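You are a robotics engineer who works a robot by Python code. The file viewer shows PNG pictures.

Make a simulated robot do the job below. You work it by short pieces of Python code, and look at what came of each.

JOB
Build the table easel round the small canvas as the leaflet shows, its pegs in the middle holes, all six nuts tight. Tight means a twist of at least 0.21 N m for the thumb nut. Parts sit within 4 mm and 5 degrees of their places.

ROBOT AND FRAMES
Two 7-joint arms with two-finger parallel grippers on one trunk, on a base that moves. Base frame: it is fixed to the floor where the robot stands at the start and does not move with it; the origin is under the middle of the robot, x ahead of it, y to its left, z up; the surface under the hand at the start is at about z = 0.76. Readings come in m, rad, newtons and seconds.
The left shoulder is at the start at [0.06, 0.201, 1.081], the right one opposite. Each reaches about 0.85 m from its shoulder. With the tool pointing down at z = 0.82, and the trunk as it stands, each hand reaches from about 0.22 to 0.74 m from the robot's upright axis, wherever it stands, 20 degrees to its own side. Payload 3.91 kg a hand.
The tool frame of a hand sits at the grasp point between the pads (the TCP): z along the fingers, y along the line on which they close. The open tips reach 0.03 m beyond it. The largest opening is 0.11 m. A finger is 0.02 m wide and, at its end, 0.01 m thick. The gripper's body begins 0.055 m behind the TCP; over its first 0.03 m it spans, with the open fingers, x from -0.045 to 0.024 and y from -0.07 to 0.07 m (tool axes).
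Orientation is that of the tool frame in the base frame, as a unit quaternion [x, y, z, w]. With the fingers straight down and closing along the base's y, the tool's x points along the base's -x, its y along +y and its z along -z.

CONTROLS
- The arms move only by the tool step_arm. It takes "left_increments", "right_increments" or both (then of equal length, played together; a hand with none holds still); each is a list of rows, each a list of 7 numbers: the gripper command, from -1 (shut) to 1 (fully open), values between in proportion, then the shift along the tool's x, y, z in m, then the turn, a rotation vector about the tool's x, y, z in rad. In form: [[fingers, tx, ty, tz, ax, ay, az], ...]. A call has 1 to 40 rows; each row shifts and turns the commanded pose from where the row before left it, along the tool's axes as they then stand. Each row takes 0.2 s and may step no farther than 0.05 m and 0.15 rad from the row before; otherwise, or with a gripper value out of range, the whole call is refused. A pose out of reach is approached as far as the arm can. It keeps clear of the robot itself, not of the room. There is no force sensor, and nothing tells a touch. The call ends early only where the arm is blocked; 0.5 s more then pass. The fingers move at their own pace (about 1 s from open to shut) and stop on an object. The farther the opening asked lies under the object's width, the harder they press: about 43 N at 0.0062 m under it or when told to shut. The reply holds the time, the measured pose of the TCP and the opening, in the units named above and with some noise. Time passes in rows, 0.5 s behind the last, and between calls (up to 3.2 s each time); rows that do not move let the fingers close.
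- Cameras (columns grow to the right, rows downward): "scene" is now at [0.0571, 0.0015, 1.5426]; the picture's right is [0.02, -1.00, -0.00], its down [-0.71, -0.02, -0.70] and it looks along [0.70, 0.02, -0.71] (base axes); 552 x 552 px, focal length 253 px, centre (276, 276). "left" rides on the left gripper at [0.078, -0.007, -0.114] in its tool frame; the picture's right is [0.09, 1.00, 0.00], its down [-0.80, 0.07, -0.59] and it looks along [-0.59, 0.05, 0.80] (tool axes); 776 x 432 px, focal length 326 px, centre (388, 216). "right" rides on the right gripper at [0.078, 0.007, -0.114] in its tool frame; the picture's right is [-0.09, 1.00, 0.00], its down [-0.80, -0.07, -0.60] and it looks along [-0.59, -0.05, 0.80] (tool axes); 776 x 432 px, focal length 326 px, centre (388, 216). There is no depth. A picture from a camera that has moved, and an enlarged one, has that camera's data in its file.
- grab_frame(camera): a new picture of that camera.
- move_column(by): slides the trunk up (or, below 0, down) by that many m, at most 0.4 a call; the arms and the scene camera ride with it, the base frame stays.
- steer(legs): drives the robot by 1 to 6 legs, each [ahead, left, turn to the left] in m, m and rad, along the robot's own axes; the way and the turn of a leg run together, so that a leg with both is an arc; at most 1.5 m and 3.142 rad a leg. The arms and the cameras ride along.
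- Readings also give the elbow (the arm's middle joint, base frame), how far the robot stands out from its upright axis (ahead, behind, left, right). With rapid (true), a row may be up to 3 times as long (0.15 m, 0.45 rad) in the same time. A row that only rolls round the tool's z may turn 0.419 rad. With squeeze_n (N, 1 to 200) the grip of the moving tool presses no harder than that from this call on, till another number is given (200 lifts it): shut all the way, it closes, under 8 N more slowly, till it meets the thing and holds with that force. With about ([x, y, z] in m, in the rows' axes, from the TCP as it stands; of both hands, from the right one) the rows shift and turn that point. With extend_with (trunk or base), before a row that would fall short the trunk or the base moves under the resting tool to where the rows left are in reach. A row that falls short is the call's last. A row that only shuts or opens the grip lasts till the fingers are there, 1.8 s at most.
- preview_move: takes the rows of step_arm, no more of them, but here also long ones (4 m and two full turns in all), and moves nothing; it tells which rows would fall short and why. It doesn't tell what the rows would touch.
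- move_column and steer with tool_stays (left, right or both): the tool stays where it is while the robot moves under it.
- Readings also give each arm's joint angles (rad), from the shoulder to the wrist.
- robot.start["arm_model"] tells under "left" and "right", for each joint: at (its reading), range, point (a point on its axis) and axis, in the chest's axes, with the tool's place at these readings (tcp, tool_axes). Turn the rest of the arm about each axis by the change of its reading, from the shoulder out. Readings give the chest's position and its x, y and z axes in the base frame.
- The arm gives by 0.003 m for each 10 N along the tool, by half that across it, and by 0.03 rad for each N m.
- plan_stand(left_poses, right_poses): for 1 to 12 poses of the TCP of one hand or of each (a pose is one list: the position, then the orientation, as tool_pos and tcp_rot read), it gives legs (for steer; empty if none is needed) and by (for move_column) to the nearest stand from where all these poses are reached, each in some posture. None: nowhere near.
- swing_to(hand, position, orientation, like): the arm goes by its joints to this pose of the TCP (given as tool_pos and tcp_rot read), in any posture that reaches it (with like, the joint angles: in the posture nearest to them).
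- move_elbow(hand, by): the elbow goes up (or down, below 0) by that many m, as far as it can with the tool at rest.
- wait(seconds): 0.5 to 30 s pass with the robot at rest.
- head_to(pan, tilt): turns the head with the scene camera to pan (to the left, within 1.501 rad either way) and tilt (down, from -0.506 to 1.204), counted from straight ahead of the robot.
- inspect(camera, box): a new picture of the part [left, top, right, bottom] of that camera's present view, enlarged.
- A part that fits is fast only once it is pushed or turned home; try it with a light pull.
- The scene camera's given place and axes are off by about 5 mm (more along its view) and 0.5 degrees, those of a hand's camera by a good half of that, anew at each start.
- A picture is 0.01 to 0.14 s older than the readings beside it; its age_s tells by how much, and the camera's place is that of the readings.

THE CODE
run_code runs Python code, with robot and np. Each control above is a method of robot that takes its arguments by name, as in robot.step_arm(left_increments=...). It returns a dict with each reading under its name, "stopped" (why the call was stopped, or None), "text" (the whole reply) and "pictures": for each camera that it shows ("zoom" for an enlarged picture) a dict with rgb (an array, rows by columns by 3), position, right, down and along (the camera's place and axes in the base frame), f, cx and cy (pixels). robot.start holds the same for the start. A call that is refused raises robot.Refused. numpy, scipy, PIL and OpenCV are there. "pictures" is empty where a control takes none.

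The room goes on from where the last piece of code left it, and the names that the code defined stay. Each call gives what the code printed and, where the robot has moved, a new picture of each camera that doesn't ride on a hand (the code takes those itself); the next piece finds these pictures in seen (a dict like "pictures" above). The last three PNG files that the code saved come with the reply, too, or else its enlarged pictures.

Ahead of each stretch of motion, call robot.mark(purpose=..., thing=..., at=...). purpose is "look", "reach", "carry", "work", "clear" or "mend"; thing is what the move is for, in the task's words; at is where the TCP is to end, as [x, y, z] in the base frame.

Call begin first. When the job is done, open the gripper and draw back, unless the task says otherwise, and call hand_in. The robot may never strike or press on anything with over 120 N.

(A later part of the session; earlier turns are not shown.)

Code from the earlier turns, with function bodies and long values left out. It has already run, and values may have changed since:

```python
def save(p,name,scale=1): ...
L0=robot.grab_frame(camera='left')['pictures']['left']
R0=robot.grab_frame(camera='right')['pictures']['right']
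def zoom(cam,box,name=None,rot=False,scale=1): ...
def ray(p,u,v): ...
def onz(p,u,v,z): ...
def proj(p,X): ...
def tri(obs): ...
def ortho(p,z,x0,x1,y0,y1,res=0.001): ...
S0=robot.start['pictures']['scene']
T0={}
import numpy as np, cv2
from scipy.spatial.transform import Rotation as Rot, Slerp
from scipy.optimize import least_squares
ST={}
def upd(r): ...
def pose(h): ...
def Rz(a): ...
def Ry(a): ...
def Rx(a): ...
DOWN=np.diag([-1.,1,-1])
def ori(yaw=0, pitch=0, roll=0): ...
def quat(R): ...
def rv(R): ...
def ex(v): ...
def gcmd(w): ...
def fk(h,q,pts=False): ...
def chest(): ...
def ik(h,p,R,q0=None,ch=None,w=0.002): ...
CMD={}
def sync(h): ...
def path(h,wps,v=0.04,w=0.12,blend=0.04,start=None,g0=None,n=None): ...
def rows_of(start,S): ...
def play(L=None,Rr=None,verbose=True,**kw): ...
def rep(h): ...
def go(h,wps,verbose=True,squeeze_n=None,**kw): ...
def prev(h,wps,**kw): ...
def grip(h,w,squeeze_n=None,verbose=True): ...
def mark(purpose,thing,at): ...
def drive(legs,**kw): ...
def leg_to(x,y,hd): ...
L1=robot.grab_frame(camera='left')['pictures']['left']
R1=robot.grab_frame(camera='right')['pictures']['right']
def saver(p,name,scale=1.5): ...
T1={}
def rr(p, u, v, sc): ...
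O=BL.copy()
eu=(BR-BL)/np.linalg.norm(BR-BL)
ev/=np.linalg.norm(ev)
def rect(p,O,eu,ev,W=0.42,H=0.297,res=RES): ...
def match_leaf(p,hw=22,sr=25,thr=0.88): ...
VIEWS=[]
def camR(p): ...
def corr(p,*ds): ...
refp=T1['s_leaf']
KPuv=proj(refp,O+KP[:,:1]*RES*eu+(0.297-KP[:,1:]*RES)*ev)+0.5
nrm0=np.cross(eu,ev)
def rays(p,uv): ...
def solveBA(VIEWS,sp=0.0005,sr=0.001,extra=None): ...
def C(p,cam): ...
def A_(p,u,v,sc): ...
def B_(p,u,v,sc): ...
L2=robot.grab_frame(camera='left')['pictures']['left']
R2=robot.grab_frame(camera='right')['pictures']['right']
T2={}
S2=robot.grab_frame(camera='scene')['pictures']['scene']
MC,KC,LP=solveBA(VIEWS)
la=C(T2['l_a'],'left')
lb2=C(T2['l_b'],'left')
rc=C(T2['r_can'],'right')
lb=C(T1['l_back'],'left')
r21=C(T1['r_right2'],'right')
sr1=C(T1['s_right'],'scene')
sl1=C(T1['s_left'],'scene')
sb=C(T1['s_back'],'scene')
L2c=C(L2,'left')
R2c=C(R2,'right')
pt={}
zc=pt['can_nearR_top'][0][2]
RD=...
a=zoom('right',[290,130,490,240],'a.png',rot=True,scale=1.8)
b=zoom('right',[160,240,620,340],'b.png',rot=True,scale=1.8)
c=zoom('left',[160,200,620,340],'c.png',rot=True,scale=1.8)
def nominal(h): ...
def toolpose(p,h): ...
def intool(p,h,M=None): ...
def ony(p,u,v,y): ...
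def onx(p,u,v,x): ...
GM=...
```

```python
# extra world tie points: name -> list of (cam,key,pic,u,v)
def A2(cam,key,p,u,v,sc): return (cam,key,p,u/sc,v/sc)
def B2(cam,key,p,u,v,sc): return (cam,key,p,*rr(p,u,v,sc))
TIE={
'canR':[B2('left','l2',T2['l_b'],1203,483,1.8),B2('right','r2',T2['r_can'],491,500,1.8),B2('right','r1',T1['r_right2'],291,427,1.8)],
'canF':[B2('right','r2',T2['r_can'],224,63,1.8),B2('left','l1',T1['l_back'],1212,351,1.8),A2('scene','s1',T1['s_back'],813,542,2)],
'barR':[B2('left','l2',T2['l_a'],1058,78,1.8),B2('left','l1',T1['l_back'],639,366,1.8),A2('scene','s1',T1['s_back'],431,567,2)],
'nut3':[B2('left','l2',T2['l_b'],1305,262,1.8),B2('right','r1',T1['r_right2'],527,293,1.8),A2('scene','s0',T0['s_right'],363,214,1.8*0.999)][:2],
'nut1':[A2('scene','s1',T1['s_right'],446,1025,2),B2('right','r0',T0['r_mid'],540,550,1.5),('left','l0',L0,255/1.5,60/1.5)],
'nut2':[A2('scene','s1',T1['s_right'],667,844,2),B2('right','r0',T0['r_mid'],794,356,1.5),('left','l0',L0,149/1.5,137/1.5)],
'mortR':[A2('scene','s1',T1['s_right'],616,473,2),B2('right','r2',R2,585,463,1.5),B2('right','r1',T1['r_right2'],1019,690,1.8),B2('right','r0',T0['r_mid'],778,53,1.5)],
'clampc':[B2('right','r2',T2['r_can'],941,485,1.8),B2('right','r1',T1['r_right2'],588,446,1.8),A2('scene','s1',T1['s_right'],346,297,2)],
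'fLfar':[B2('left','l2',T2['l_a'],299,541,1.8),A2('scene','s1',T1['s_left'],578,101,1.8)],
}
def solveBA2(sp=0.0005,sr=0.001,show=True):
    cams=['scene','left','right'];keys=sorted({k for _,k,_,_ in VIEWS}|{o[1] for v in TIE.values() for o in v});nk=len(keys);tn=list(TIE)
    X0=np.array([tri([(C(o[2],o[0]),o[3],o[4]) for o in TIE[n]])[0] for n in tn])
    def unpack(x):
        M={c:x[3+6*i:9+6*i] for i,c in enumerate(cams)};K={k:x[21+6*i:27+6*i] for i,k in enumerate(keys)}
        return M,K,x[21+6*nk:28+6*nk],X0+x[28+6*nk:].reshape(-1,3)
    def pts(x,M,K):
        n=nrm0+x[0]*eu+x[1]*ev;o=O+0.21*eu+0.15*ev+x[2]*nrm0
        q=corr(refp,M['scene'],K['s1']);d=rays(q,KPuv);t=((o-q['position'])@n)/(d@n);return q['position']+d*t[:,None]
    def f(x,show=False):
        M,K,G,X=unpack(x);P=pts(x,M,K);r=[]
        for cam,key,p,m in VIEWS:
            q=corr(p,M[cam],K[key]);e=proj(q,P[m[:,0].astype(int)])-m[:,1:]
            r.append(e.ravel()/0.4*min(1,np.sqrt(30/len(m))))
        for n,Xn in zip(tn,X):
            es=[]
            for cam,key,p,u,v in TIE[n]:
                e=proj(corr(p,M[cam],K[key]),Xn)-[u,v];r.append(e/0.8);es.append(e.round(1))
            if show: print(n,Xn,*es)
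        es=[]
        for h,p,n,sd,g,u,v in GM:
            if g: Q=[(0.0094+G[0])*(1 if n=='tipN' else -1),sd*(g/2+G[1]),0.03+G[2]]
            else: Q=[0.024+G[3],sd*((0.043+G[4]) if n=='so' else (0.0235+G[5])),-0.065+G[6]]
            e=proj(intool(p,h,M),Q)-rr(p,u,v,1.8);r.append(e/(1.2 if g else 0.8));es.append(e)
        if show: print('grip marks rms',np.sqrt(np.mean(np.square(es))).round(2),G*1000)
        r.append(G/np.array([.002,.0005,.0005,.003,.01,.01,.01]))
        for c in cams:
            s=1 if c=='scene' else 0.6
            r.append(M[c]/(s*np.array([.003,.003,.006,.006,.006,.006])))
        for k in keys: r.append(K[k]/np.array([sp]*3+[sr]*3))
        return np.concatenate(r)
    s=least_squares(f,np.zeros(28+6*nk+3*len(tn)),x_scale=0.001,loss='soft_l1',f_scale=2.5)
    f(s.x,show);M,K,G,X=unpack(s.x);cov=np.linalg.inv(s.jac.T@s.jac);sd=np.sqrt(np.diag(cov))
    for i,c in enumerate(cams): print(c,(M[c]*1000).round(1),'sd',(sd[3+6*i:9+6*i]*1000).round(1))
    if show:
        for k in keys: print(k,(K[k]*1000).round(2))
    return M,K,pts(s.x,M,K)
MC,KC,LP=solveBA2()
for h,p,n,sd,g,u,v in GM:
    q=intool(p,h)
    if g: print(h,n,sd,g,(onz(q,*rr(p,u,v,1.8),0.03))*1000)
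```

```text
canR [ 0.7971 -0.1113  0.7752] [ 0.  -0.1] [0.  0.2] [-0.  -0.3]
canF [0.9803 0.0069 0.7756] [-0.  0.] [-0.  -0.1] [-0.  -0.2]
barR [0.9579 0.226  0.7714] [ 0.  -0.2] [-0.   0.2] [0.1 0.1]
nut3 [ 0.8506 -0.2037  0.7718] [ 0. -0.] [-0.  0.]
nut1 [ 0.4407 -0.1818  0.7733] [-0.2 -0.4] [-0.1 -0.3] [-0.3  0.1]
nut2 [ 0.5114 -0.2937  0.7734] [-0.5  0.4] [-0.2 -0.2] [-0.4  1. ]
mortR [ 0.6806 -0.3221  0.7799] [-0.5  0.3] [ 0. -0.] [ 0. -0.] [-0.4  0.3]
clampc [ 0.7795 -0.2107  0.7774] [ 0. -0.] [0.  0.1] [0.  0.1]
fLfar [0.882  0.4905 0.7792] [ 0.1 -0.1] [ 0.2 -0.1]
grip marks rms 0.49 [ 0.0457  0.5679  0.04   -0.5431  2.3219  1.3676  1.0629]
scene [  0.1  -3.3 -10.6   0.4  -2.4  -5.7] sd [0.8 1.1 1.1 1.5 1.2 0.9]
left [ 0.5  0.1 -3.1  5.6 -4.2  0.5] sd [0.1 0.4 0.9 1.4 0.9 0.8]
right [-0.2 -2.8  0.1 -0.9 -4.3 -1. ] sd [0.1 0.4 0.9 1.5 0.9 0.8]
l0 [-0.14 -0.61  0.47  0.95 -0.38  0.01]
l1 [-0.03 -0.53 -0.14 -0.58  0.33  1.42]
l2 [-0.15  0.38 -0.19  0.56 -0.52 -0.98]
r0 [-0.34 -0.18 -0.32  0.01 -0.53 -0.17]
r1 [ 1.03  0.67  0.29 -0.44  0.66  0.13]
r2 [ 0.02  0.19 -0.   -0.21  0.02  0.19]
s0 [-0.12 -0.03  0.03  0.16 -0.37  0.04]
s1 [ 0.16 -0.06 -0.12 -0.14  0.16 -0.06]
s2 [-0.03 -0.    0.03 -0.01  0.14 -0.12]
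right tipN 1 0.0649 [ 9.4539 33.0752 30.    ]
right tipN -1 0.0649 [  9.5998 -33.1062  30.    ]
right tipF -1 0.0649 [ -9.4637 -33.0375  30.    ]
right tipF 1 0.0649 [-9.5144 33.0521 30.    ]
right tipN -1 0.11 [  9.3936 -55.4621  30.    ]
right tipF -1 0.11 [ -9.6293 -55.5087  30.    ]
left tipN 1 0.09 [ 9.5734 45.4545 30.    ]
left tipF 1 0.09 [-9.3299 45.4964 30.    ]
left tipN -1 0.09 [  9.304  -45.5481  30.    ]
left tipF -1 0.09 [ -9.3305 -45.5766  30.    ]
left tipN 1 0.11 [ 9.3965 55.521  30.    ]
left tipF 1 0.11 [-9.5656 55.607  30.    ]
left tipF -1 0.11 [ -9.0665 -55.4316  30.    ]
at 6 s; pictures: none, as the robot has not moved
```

```python
ZT=0.7587
rf=C(T2['r_fing'],'right');R2c=C(R2,'right');sr1=C(T1['s_right'],'scene');rm0=C(T0['r_mid'],'right')
print('mort',onz(R2c,*rr(R2c,585,463,1.5),0.78))
e1=onz(rf,*rr(rf,519,5,1.8),.78);e2=onz(rf,*rr(rf,560,770,1.8),.78);e3=onz(rf,*rr(rf,768,5,1.8),.78);e4=onz(rf,*rr(rf,878,770,1.8),.78)
print(e1,e2,e3,e4,np.degrees(np.arctan2((e1-e2)[1],(e1-e2)[0])),np.degrees(np.arctan2((e3-e4)[1],(e3-e4)[0])))
print('near stud',tri([A_(sr1,663,689,2),B_(rm0,803,220,1.5)]),'far',tri([A_(sr1,578,293,2),B_(R2c,568,299,1.5)]))
RL=Rz(-7.5)@Rx(10)@DOWN
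for p in ((0.75,0.46,1.09),(0.75,0.47,0.90),(0.752,0.486,0.793)):
    q,a,b,P=ik('left',p,RL);print(q,a,b,P[3],P[5])
mark('reach','the two easel feet',[0.681,-0.322,0.793])
SL=path('left',[((0.75,0.455,1.10),Rz(-10)@Rx(6)@DOWN,gcmd(0.058)),((0.745,0.47,0.90),RL)],v=0.03)
SR=path('right',[((0.681,-0.3218,0.7935),ori(-6.7),gcmd(0.058))],v=0.025)
r=play(SL,SR)
L3=robot.grab_frame(camera='left')['pictures']['left']; R3=robot.grab_frame(camera='right')['pictures']['right']
saver(L3,'a.png',1.8);saver(R3,'b.png',1.5)
print(toolpose(L3,'left')[0],toolpose(R3,'right')[0])
```

```text
mort [ 0.6803 -0.3221  0.78  ]
[ 0.7961 -0.318   0.78  ] [ 0.6891 -0.3059  0.78  ] [ 0.7895 -0.3509  0.78  ] [ 0.6823 -0.3391  0.78  ] -6.479013776955992 -6.293169953486315
near stud (array([ 0.575 , -0.3099,  0.7813]), [0.0002, 0.0002]) far (array([ 0.7832, -0.3332,  0.7815]), [0.0003, 0.0003])
[ 0.0323  0.6315 -0.1679  1.2314 -0.4433  1.204  -0.1535] 3.763058238536804e-06 1.6963640626505498e-05 [0.4518 0.3994 1.3944] [0.7454 0.4246 1.2919]
[ 0.144   0.9314 -0.2246  1.3247 -0.4568  0.7823 -0.0912] 1.0878278260616663e-05 4.9789191480913327e-05 [0.5207 0.4056 1.3164] [0.7454 0.4346 1.1019]
[ 0.2375  1.1738 -0.2416  1.1939 -0.4524  0.6415 -0.1005] 1.1833124355557966e-05 5.487730812195453e-05 [0.5552 0.4136 1.2379] [0.7474 0.4506 0.9949]
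left pos [0.7407 0.4702 0.9005] err mm [-4.3  0.2  0.5] rot err deg [-0.32  0.23 -0.2 ] gap 0.058 q [ 0.15  0.91 -0.22  1.36 -0.46  0.77 -0.09] elb [0.518 0.408 1.32 ] t 9.5
right pos [ 0.6802 -0.3217  0.7953] err mm [-0.8  0.1  1.8] rot err deg [-0.01 -0.11  0.16] gap 0.0578 q [ 0.48  1.02 -0.09  1.39 -0.4   0.59 -0.08] elb [ 0.51  -0.285  1.259] t 9.5
[0.7436 0.4688 0.9015] [ 0.679  -0.3214  0.7947]
at 10 s; pictures: scene, a.png, b.png
```

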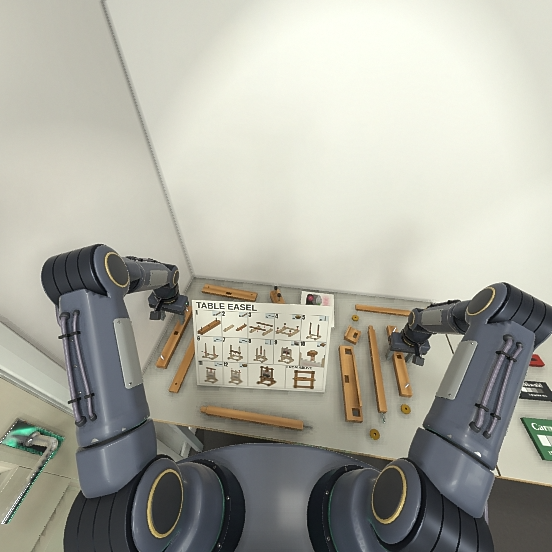

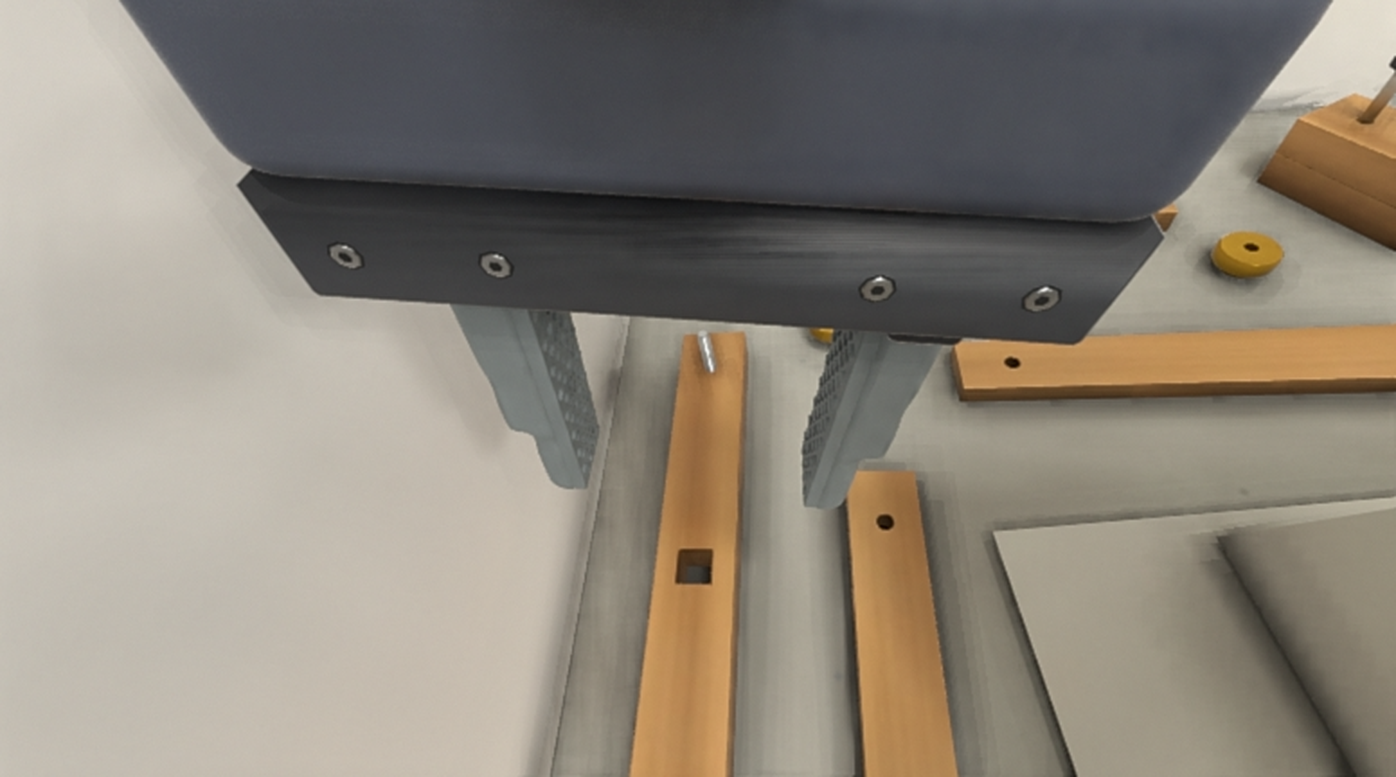

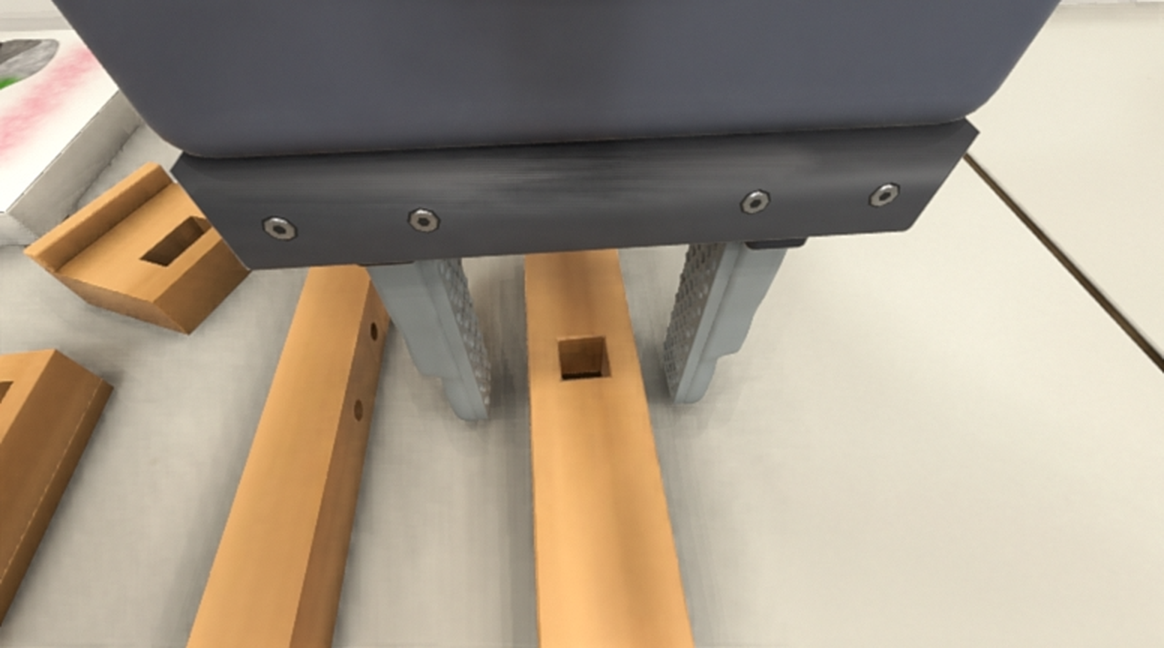

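```python
T3={}
T3['l_a']=zoom('left',[300,0,520,260],'a.png',rot=True,scale=1.8)
L3c=C(L3,'left');sl1=C(T1['s_left'],'scene');L2c=C(L2,'left');la=C(T2['l_a'],'left')
m=onz(L3c,*rr(L3c,694,567,1.8),0.78);print('mort',m,tri([B_(L3c,694,567,1.8),A_(sl1,483,359,1.8),B_(L2c,478,762,1.8)]))
s2=tri([B_(L3c,711,369,1.8),A_(sl1,590,151,1.8),B_(la,357,616,1.8)]);print(s2,np.degrees(np.arctan2(*(s2[0]-m)[[1,0]])))
print('edges',[onz(L3c,*rr(L3c,u,v,1.8),0.78) for u,v in((683,335),(631,775),(743,333),(731,775))])
print('table edge',[onz(L3c,*rr(L3c,u,v,1.8),ZT) for u,v in((630,320),(550,775))])
print('rail1 hole',tri([B_(L3c,884,521,1.8),B_(L2c,589,699,1.8)]),'rail2 hole',tri([B_(L3c,1012,362,1.8),B_(la,880,498,1.8)]))
print('plate corner',onz(L3c,*rr(L3c,994,533,1.8),ZT+.003))
R3c=intool(R3,'right');print([onz(R3c,*rr(R3c,u,v,1.5),0.0147)*1000 for u,v in ((558,337),(605,335),(561,380),(611,377))])
```

```text
mort [0.7501 0.4905 0.78  ] (array([0.7513, 0.4913, 0.78  ]), [0.0013, 0.0009, 0.0011])
(array([0.8548, 0.4777, 0.7798]), [0.0008, 0.0004, 0.0005]) -7.000515727456305
edges [array([0.8807, 0.491 , 0.78  ]), array([0.6792, 0.5158, 0.78  ]), array([0.8756, 0.4582, 0.78  ]), array([0.6772, 0.481 , 0.78  ])]
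table edge [array([0.9197, 0.5275, 0.7587]), array([0.6827, 0.5536, 0.7587])]
rail1 hole (array([0.7653, 0.4091, 0.7706]), [0.0006, 0.0006]) rail2 hole (array([0.839 , 0.3298, 0.7711]), [0.0003, 0.0003])
plate corner [0.7578 0.3636 0.7617]
[array([-9.3411,  5.9933, 14.7   ]), array([-8.8288, -8.982 , 14.7   ]), array([ 6.3793,  6.0364, 14.7   ]), array([ 6.6469, -8.9764, 14.7   ])]
at 10 s; pictures: a.png
```

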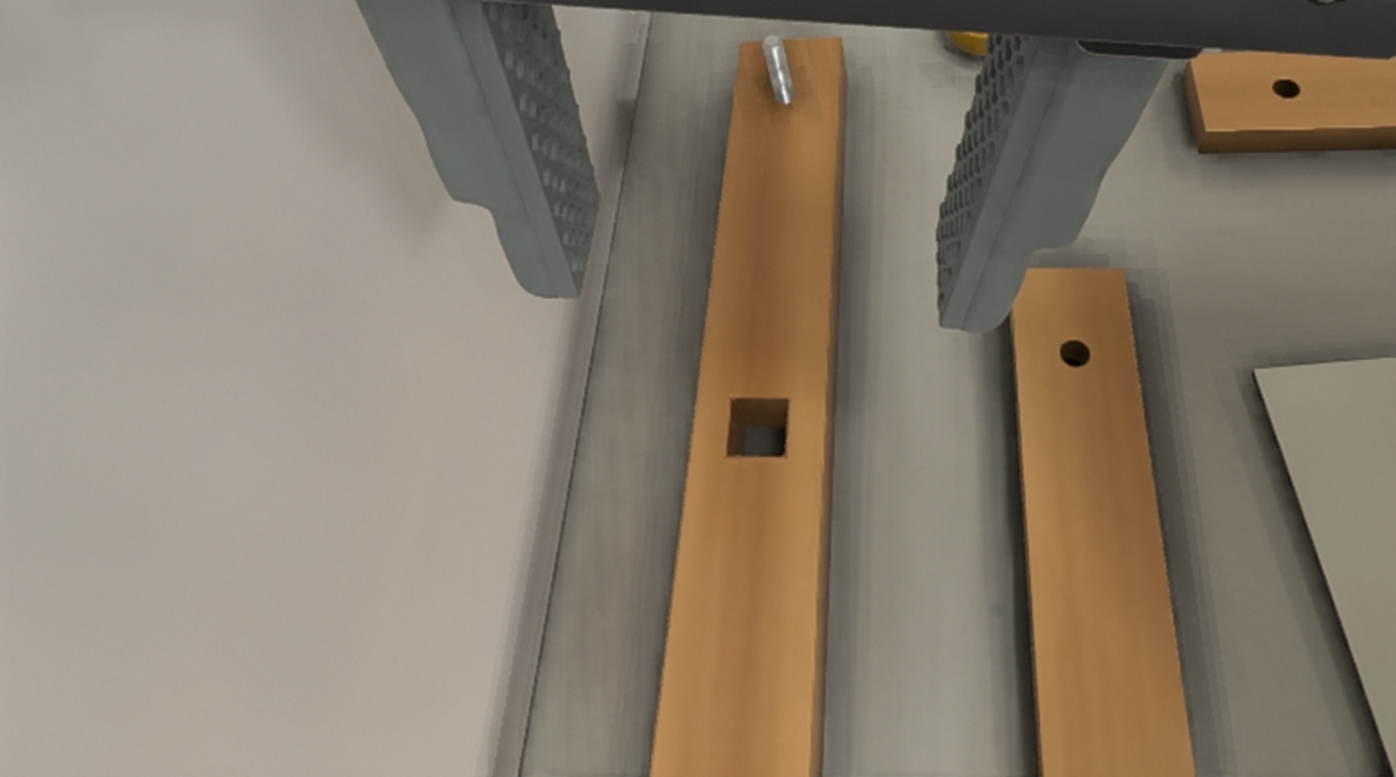

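```python
def tp(h):
    return toolpose(robot.grab_frame(camera=h)['pictures'][h],h)
def recal(h):
    # take the pose told with the hand camera as the present commanded pose (unloaded arm)
    p,R=tp(h);d=(p-CMD[h][0])*1000;a=np.degrees(rv(R@CMD[h][1].T));CMD[h]=(p,R);return d.round(1),a.round(2)
print(recal('left'),recal('right'))
RL=Rz(-7.0)@Rx(10)@DOWN
mark('reach','the two easel feet',[0.750,0.4862,0.7975])
SL=path('left',[((0.750,0.4862,0.7975),RL,gcmd(0.054))],v=0.025)
SR=path('right',[((0.680,-0.3225,0.7925),ori(-6.4),gcmd(0.045))],v=0.025,n=len(SL))
r=play(SL,SR)
r=play([(CMD['left'][0],CMD['left'][1],-1)],[(CMD['right'][0],CMD['right'][1],-1)])
L4=robot.grab_frame(camera='left')['pictures']['left']; R4=robot.grab_frame(camera='right')['pictures']['right']
saver(L4,'a.png',1.5);saver(R4,'b.png',1.5)
print(toolpose(L4,'left')[0],toolpose(R4,'right')[0])
```

```text
(array([-1.4, -1.2,  1.5]), array([-0.32,  0.12, -0.15])) (array([-2. ,  0.4,  1.2]), array([-0.  , -0.12, -0.01]))
left pos [0.7492 0.4876 0.7986] err mm [-0.8  1.4  1.1] rot err deg [0.24 0.11 0.33] gap 0.054 q [ 0.24  1.15 -0.24  1.22 -0.47  0.64 -0.08] elb [0.551 0.418 1.245] t 11.8
right pos [ 0.6804 -0.3225  0.7924] err mm [ 0.4  0.  -0.1] rot err deg [ 0.11 -0.01 -0.14] gap 0.0449 q [ 0.48  1.03 -0.09  1.38 -0.4   0.59 -0.09] elb [ 0.509 -0.287  1.259] t 11.8
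left pos [0.7492 0.4867 0.8003] err mm [-0.8  0.5  2.8] rot err deg [-0.01 -0.21  0.19] gap 0.0344 q [ 0.24  1.15 -0.24  1.22 -0.47  0.64 -0.08] elb [0.549 0.415 1.246] t 13.0
right pos [ 0.6818 -0.3226  0.7917] err mm [ 1.8 -0.1 -0.8] rot err deg [ 0.23 -0.01  0.21] gap 0.0333 q [ 0.48  1.03 -0.09  1.37 -0.4   0.6  -0.09] elb [ 0.508 -0.286  1.258] t 13.0
[0.7514 0.4882 0.801 ] [ 0.6816 -0.3235  0.7924]
at 13 s; pictures: scene, a.png, b.png
```

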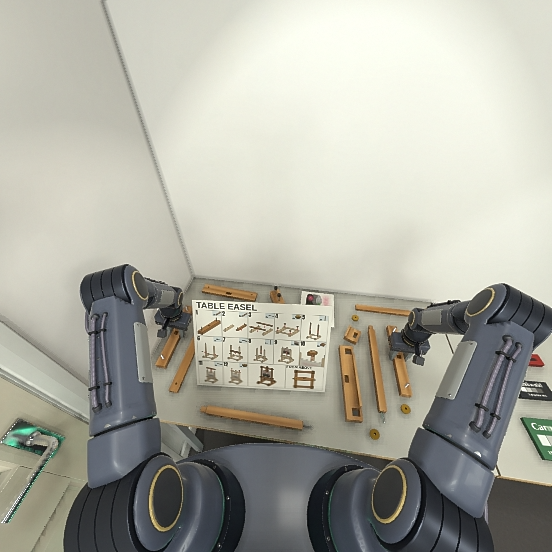

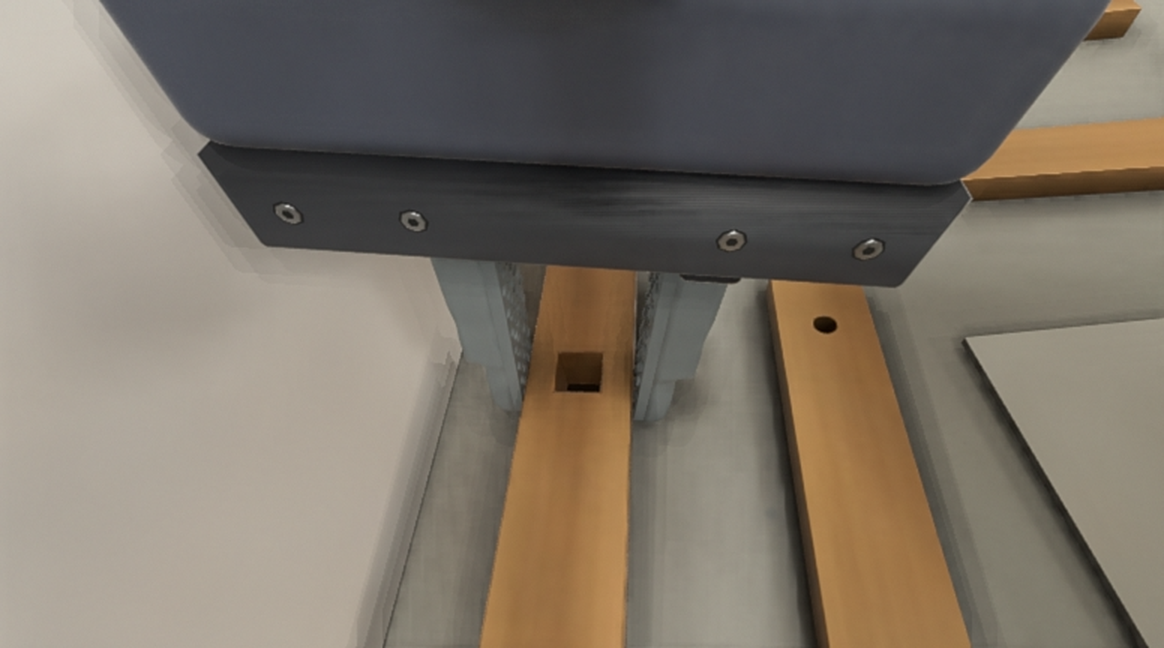

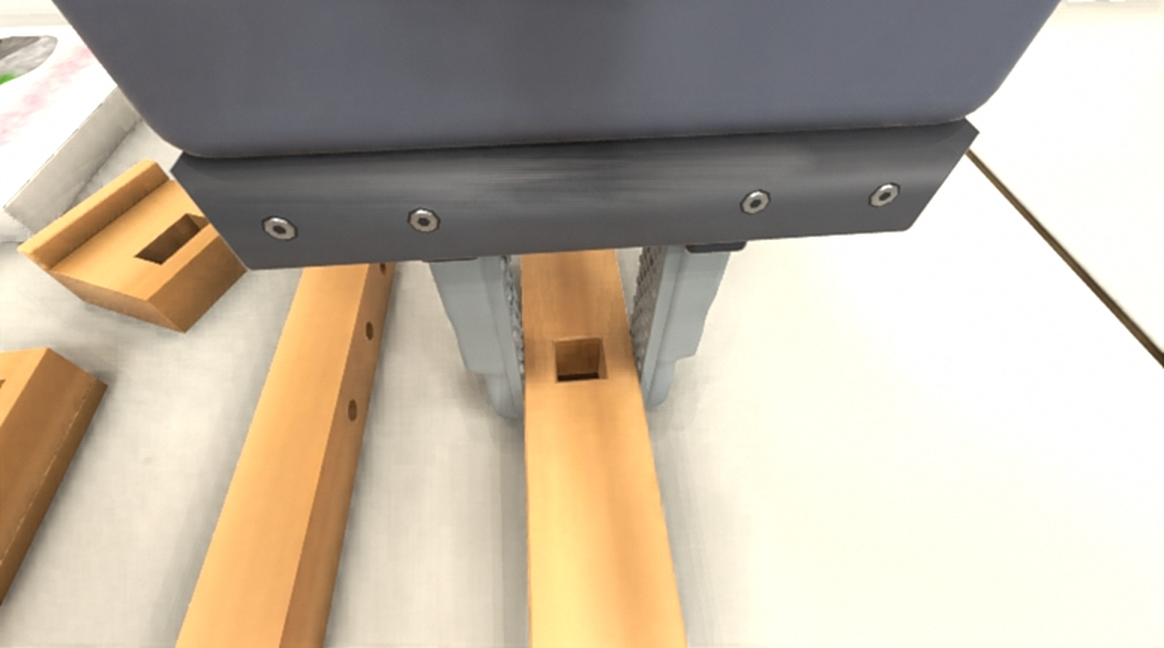

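```python
TH=-6.4;EU=Rz(TH)[:,0];EW=Rz(TH)[:,1];EZ=np.array([0,0,1.])
def W(u,w,z): return EU*u+EW*w+EZ*z
def UW(p): p=np.asarray(p);return np.array([p@EU,p@EW,p[2]])
PR=W(0.712,-0.422,0.7922);print(PR)
mark('carry','first easel foot',PR)
SR=path('right',[(CMD['right'][0]+[0,-0.005,0.035],),(PR+[0,0.005,0.035],),(PR+[0,0,0.006],None,None,0.02),(PR,None,None,0.005)],v=0.03)
SL=path('left',[((0.748,0.472,0.86),),((0.735,0.455,1.09),Rz(-7)@Rx(4)@DOWN),((0.66,0.30,1.10),ori(0))],v=0.035)
r=play(SL,SR)
R5=robot.grab_frame(camera='right')['pictures']['right'];L5=robot.grab_frame(camera='left')['pictures']['left']
print(toolpose(R5,'right')[0],toolpose(L5,'left')[0])
saver(L5,'a.png',1.5);saver(R5,'b.png',1.5)
```

```text
[ 0.6605 -0.4987  0.7922]
left pos [0.6596 0.2992 1.0999] err mm [-0.4 -0.8 -0.1] rot err deg [0.46 0.   0.11] gap 0.0333 q [-0.23  0.43 -0.12  1.66 -0.34  1.12  0.28] elb [0.387 0.376 1.44 ] t 16.7
right pos [ 0.6645 -0.4993  0.7924] err mm [ 3.9771 -0.5641  0.2   ] rot err deg [ 0.11 -0.01  0.21] gap 0.0333 q [ 0.8   1.14  0.02  0.88 -0.33  0.89 -0.51] elb [ 0.463 -0.357  1.197] t 16.7
[ 0.6619 -0.4992  0.7934] [0.6605 0.2991 1.0987]
at 17 s; pictures: scene, a.png, b.png
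```

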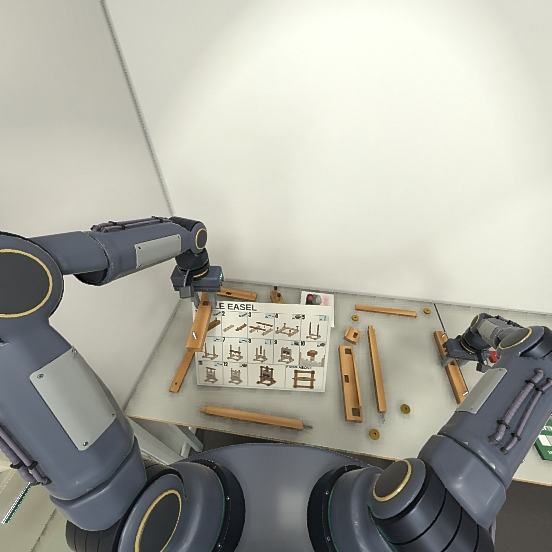

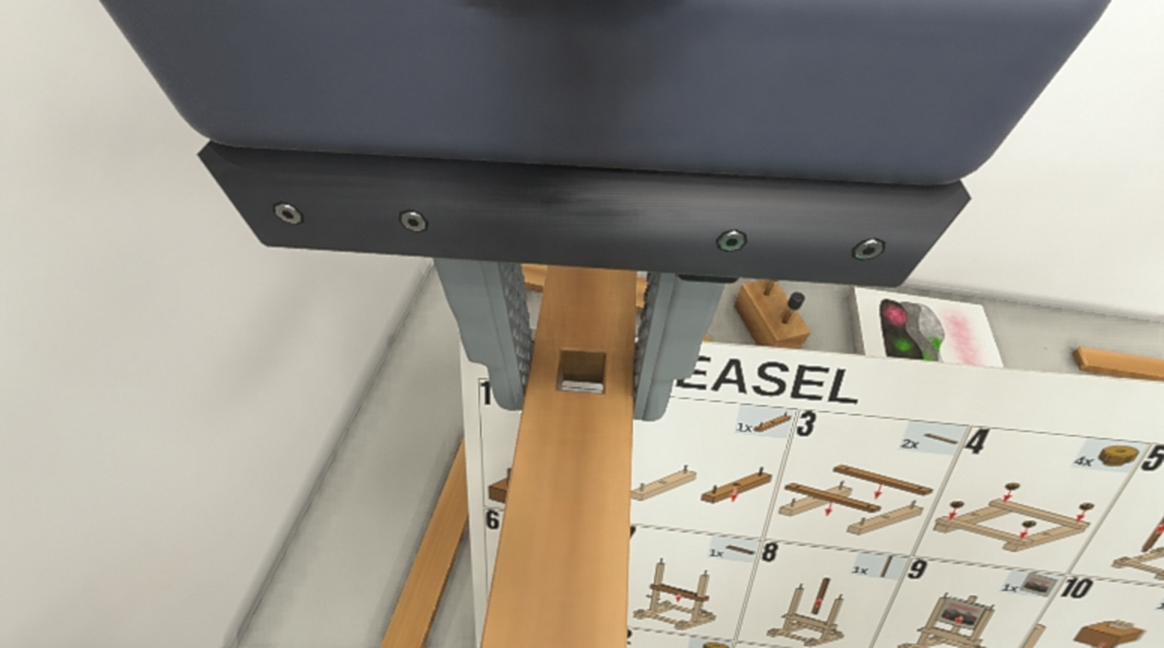

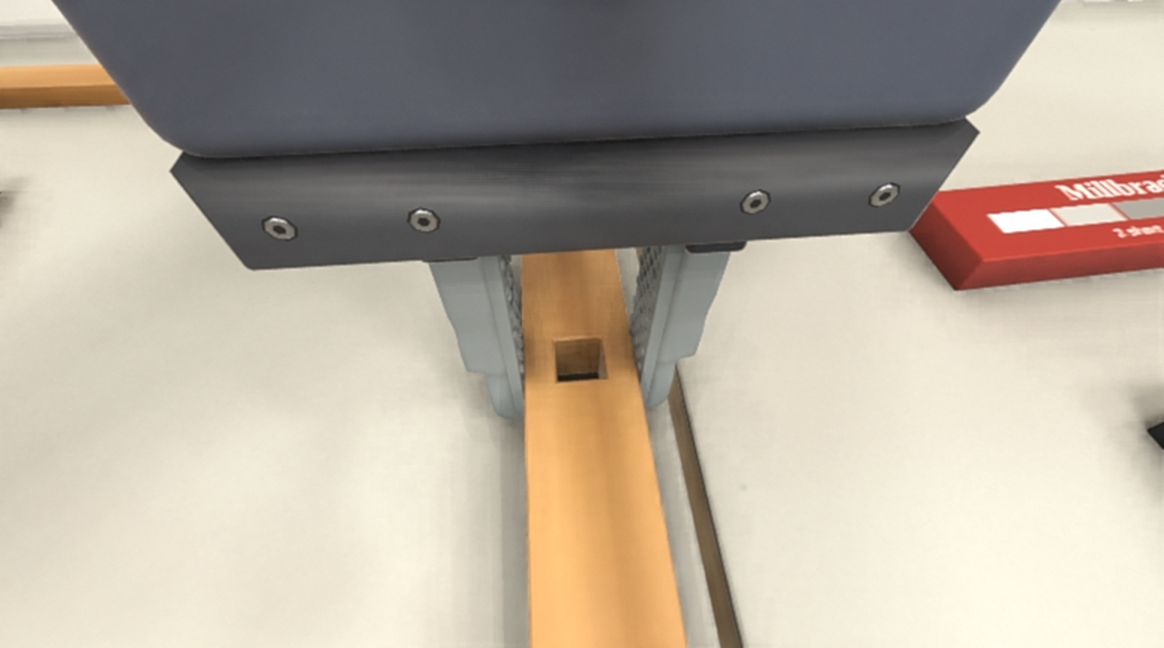

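```python
mark('clear','first easel foot',[0.60,-0.38,0.97])
r=grip('right',0.056,verbose=False)
r=go('right',[(CMD['right'][0]+[0,0,0.06],),((0.60,-0.38,0.97),ori(100))],v=0.035,w=0.14)
R6=robot.grab_frame(camera='right')['pictures']['right'];saver(R6,'a.png',1.8)
print(toolpose(R6,'right')[0])
T6={}
T6['s_foot']=zoom('scene',[410,310,500,420],'b.png',scale=1.8)
```

```text
right pos [ 0.6017 -0.3806  0.9704] err mm [ 1.7 -0.6  0.4] rot err deg [-0.24 -0.1  -0.18] gap 0.0563 q [ 0.92  0.54  0.42  1.63 -0.66  0.91 -1.94] elb [ 0.354 -0.329  1.365] t 21.1
[ 0.6013 -0.3819  0.9685]
at 21 s; pictures: scene, a.png, b.png
```

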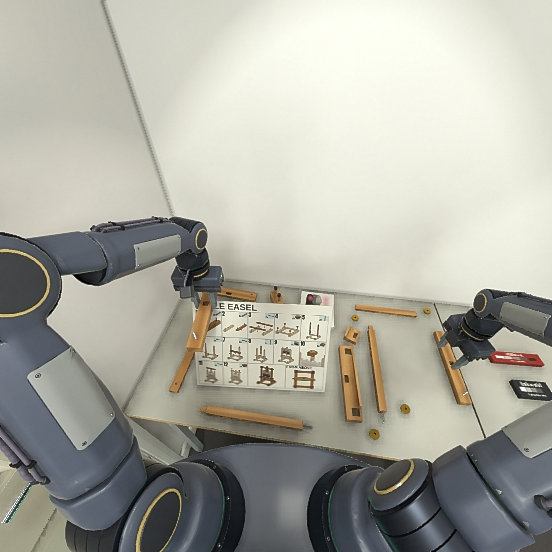

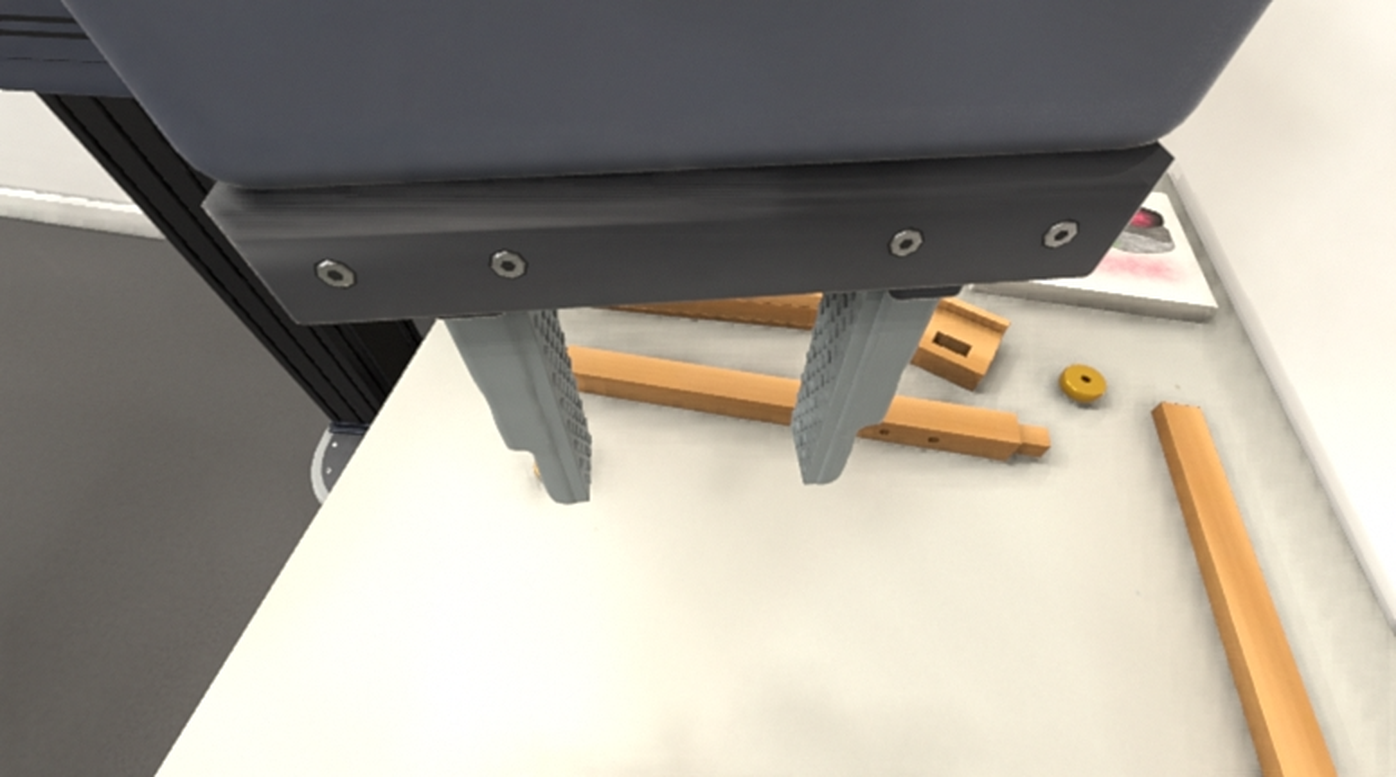

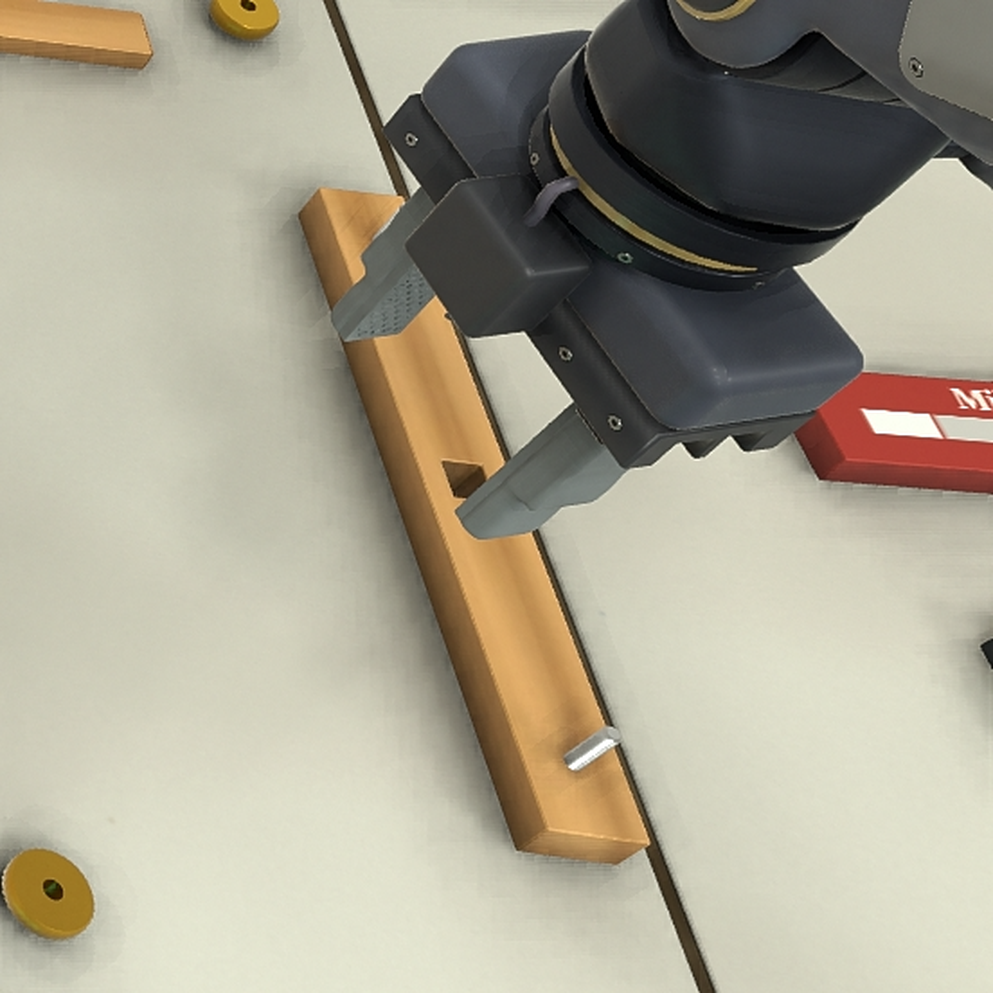

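```python
R6c=C(R6,'right');ax=np.array([0.1925,0.0995])
def near_axis(p,u,v):
    o,d=ray(p,u,v);t=((ax-o[:2])@d[:2])/(d[:2]@d[:2]);P=o+t*d
    return P.round(3),round(float(d[0]*(ax-o[:2])[1]-d[1]*(ax-o[:2])[0])/np.linalg.norm(d[:2]),3)
for n,(u,v) in dict(colrear_top=(37,93),colrear_bot=(330,423),colfront=(412,322),colfront2=(420,340),chest_bot1=(2,90),chest_bot2=(130,97),base=(312,470)).items():
    print(n,near_axis(R6c,*rr(R6c,u,v,1.8)))
T6['r_a']=zoom('right',[500,140,776,432],'a.png',rot=True,scale=1.8)
T6['r_b']=zoom('right',[60,150,380,290],'b.png',rot=True,scale=1.8)
T6['s_h']=zoom('scene',[0,380,140,540],'c.png',scale=1.5)
```

```text
colrear_top (array([ 0.072, -0.061,  0.853]), np.float64(-0.201))
colrear_bot (array([ 0.071, -0.066,  0.4  ]), np.float64(-0.205))
colfront (array([0.159, 0.072, 0.465]), np.float64(-0.043))
colfront2 (array([0.158, 0.07 , 0.428]), np.float64(-0.046))
chest_bot1 (array([ 0.067, -0.077,  0.862]), np.float64(-0.217))
chest_bot2 (array([ 0.093, -0.015,  0.827]), np.float64(-0.151))
base (array([ 0.056, -0.123,  0.369]), np.float64(-0.261))
at 21 s; pictures: a.png, b.png, c.png
```

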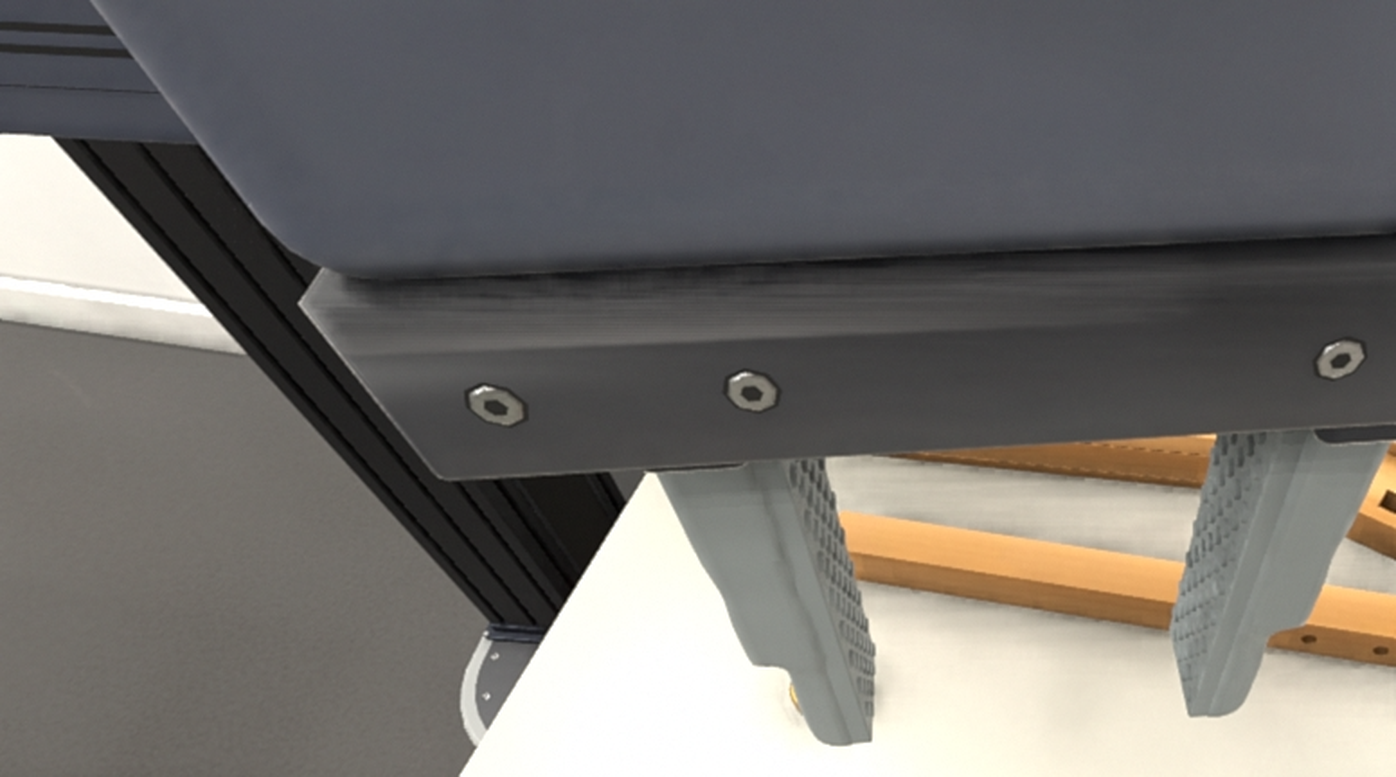

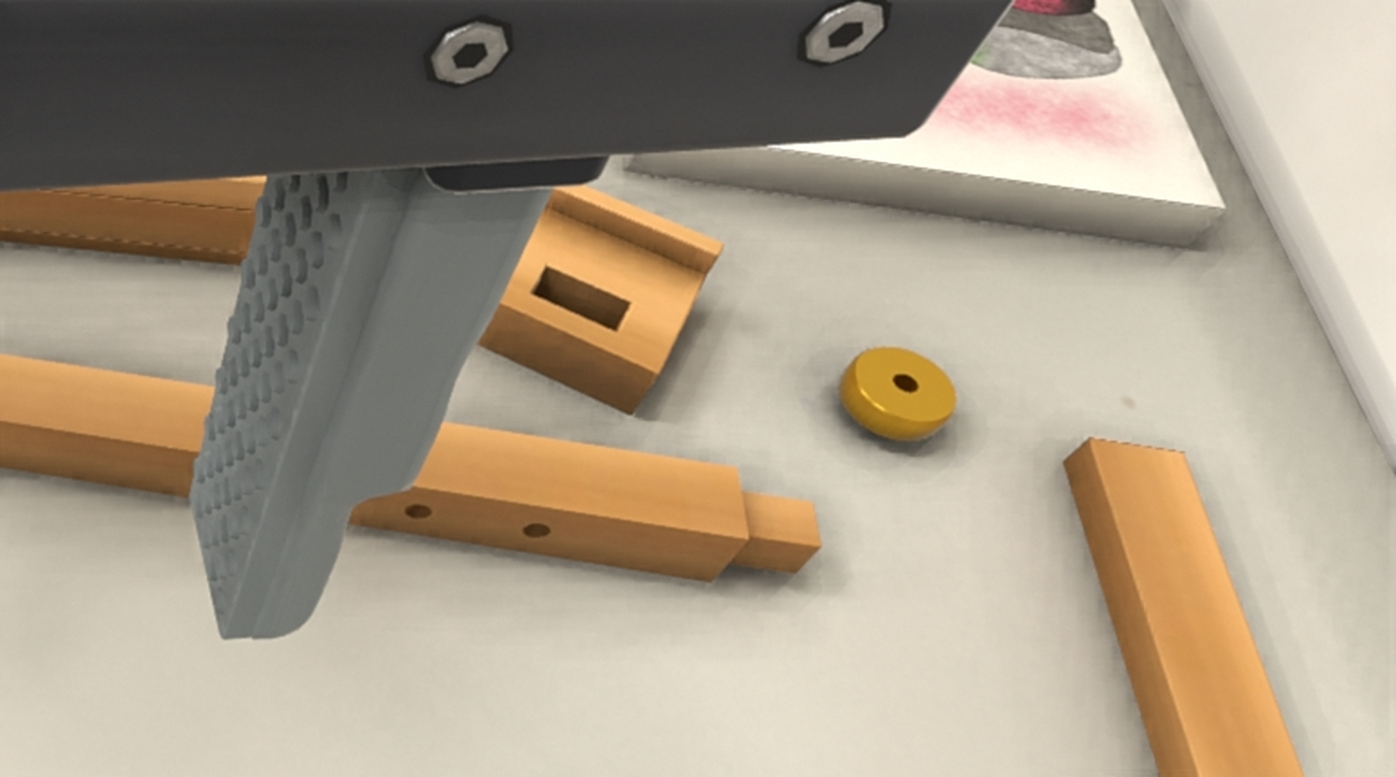

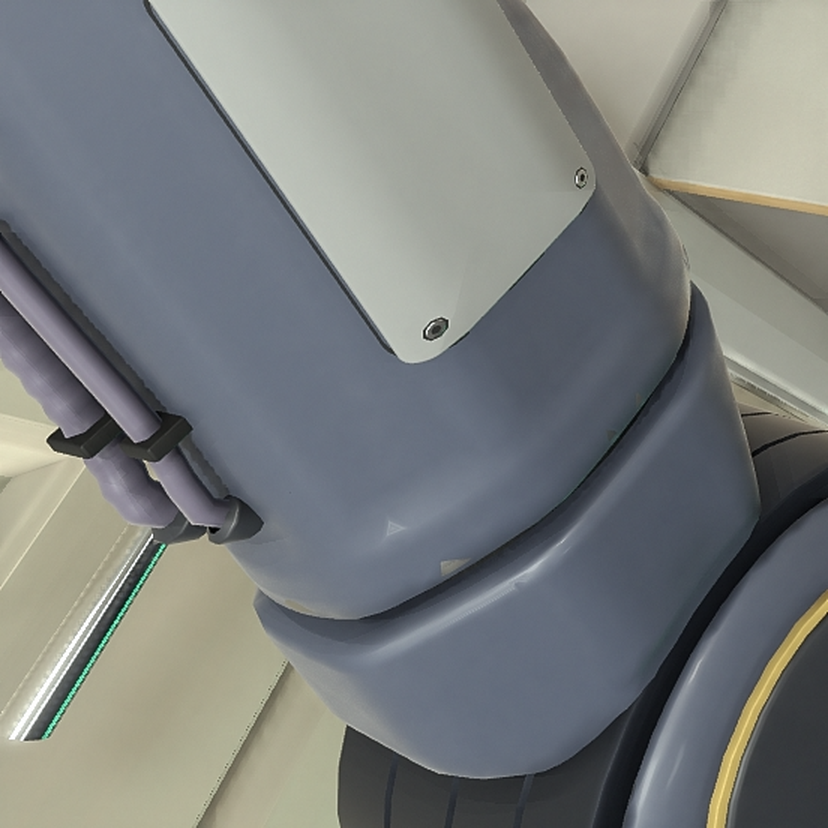

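```python
TIE['nut3'].append(B2('right','r6',T6['r_b'],905,383,1.8))
TIE['clampc'].append(B2('right','r6',T6['r_b'],657,374,1.8))
TIE['canFR']=[B2('right','r6',T6['r_b'],1224,209,1.8),A2('scene','s1',T1['s_back'],1055,568,2)]
TIE['fLmort']=[B2('left','l3',T3['l_a'],758,427,1.8),A2('scene','s1',T1['s_left'],483,359,1.8)]
TIE['r2hole']=[B2('left','l3',T3['l_a'],1286,88,1.8),B2('left','l2',T2['l_a'],880,498,1.8)]
TIE['nutB']=[B2('left','l3',L3,1251,247,1.8),B2('left','l2',T2['l_a'],1228,211,1.8),B2('left','l1',T1['l_back'],712,516,1.8)]
m=match_leaf(L5);print(len(m));VIEWS.append(('left','l5',L5,m))
MC,KC,LP=solveBA2()
l3=C(T3['l_a'],'left')
print('rail hole d',np.linalg.norm(onz(l3,*rr(l3,1060,353,1.8),.771)-onz(l3,*rr(l3,1089,353,1.8),.771)))
rf=C(T2['r_fing'],'right');print('stud d',np.linalg.norm(onz(rf,*rr(rf,625,45,1.8),.784)-onz(rf,*rr(rf,671,45,1.8),.784)))
mark('carry','second easel foot',W(0.712,-0.222,0.80))
r=drive([leg_to(0.30,-0.09,-20)])
print(ST['left_tool_pos'],ST['right_tool_pos'],ST['time_s'])
print(recal('left'),recal('right'))
```

```text
81
canR [ 0.7965 -0.1114  0.7754] [ 0.1 -0. ] [0.  0.2] [-0.1 -0.3]
canF [0.9798 0.0068 0.7756] [-0.  0.] [ 0.  -0.1] [-0.  -0.2]
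barR [0.9573 0.2259 0.7714] [ 0.  -0.2] [-0.   0.2] [0.1 0.1]
nut3 [ 0.8497 -0.2034  0.7722] [-0.2 -0.2] [ 0.3 -0. ] [-0.2 -0.1]
nut1 [ 0.4401 -0.1817  0.7739] [-0.2 -0.4] [-0.1 -0.3] [-0.3  0.2]
nut2 [ 0.5108 -0.2935  0.774 ] [-0.5  0.4] [-0.2 -0.2] [-0.4  1. ]
mortR [ 0.6799 -0.3221  0.7802] [-0.4  0.3] [ 0.  -0.1] [0. 0.] [-0.5  0.3]
clampc [ 0.7789 -0.2107  0.7776] [-0.1 -0.2] [0. 0.] [0.  0.2] [-0.3  0.1]
fLfar [0.8816 0.4905 0.7793] [ 0.1 -0.1] [ 0.2 -0.1]
canFR [ 0.9631 -0.1301  0.7762] [-0.1  0. ] [-0.1  0.3]
fLmort [0.7482 0.4898 0.7847] [ 0.1 -0.1] [ 0.2 -0.2]
r2hole [0.8387 0.3293 0.7705] [0.2 0.2] [-0.3 -0.2]
nutB [0.8893 0.1927 0.7727] [-0.2 -0.2] [0.2 0. ] [-0.1  0. ]
grip marks rms 0.48 [ 0.0725  0.7162  0.1042 -0.5743  2.5042  1.4676  0.8085]
scene [  0.   -4.  -10.8  -0.5  -2.3  -5.5] sd [0.8 1.  1.  1.4 1.1 0.9]
left [ 0.5  0.3 -3.6  6.6 -4.5  1. ] sd [0.1 0.4 0.8 1.2 0.8 0.7]
right [-0.1 -2.6 -0.4 -0.1 -4.7 -0.9] sd [0.1 0.4 0.8 1.3 0.8 0.7]
l0 [-0.06 -0.54  0.45  0.86 -0.18 -0.14]
l1 [-0.04 -0.54  0.01 -0.66  0.59  1.22]
l2 [-0.27  0.36  0.03  0.44 -0.5  -1.37]
l3 [ 0.15 -0.04 -0.01  0.02  0.14  0.02]
l5 [-0.05 -0.25 -0.29  0.48 -0.86  0.89]
r0 [-0.27 -0.18 -0.44  0.02 -0.29 -0.13]
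r1 [ 1.05  0.62  0.34 -0.37  0.85  0.16]
r2 [-0.   -0.02 -0.01  0.01  0.    0.1 ]
r6 [-0.45  0.05 -0.27 -0.11 -1.02 -0.01]
s0 [-0.13 -0.05 -0.    0.21 -0.43  0.04]
s1 [ 0.16 -0.06 -0.1  -0.18  0.19 -0.06]
s2 [-0.03  0.01  0.04 -0.03  0.17 -0.12]
rail hole d 0.007193177414078544
stud d 0.006013350647358448
base [0.2963, -0.09, -0.347] None [0.518, 0.287, 0.343, 0.582]
[0.8042, -0.0627, 1.0989] [0.5185, -0.6796, 0.969] 23.1
(array([ 1.7,  0.4, -0.3]), array([ 0.11, -0.07,  0.06])) (array([ 0.7, -1.5,  0.5]), array([-0.06, -0.01, -0.18]))
at 23 s; pictures: scene
```

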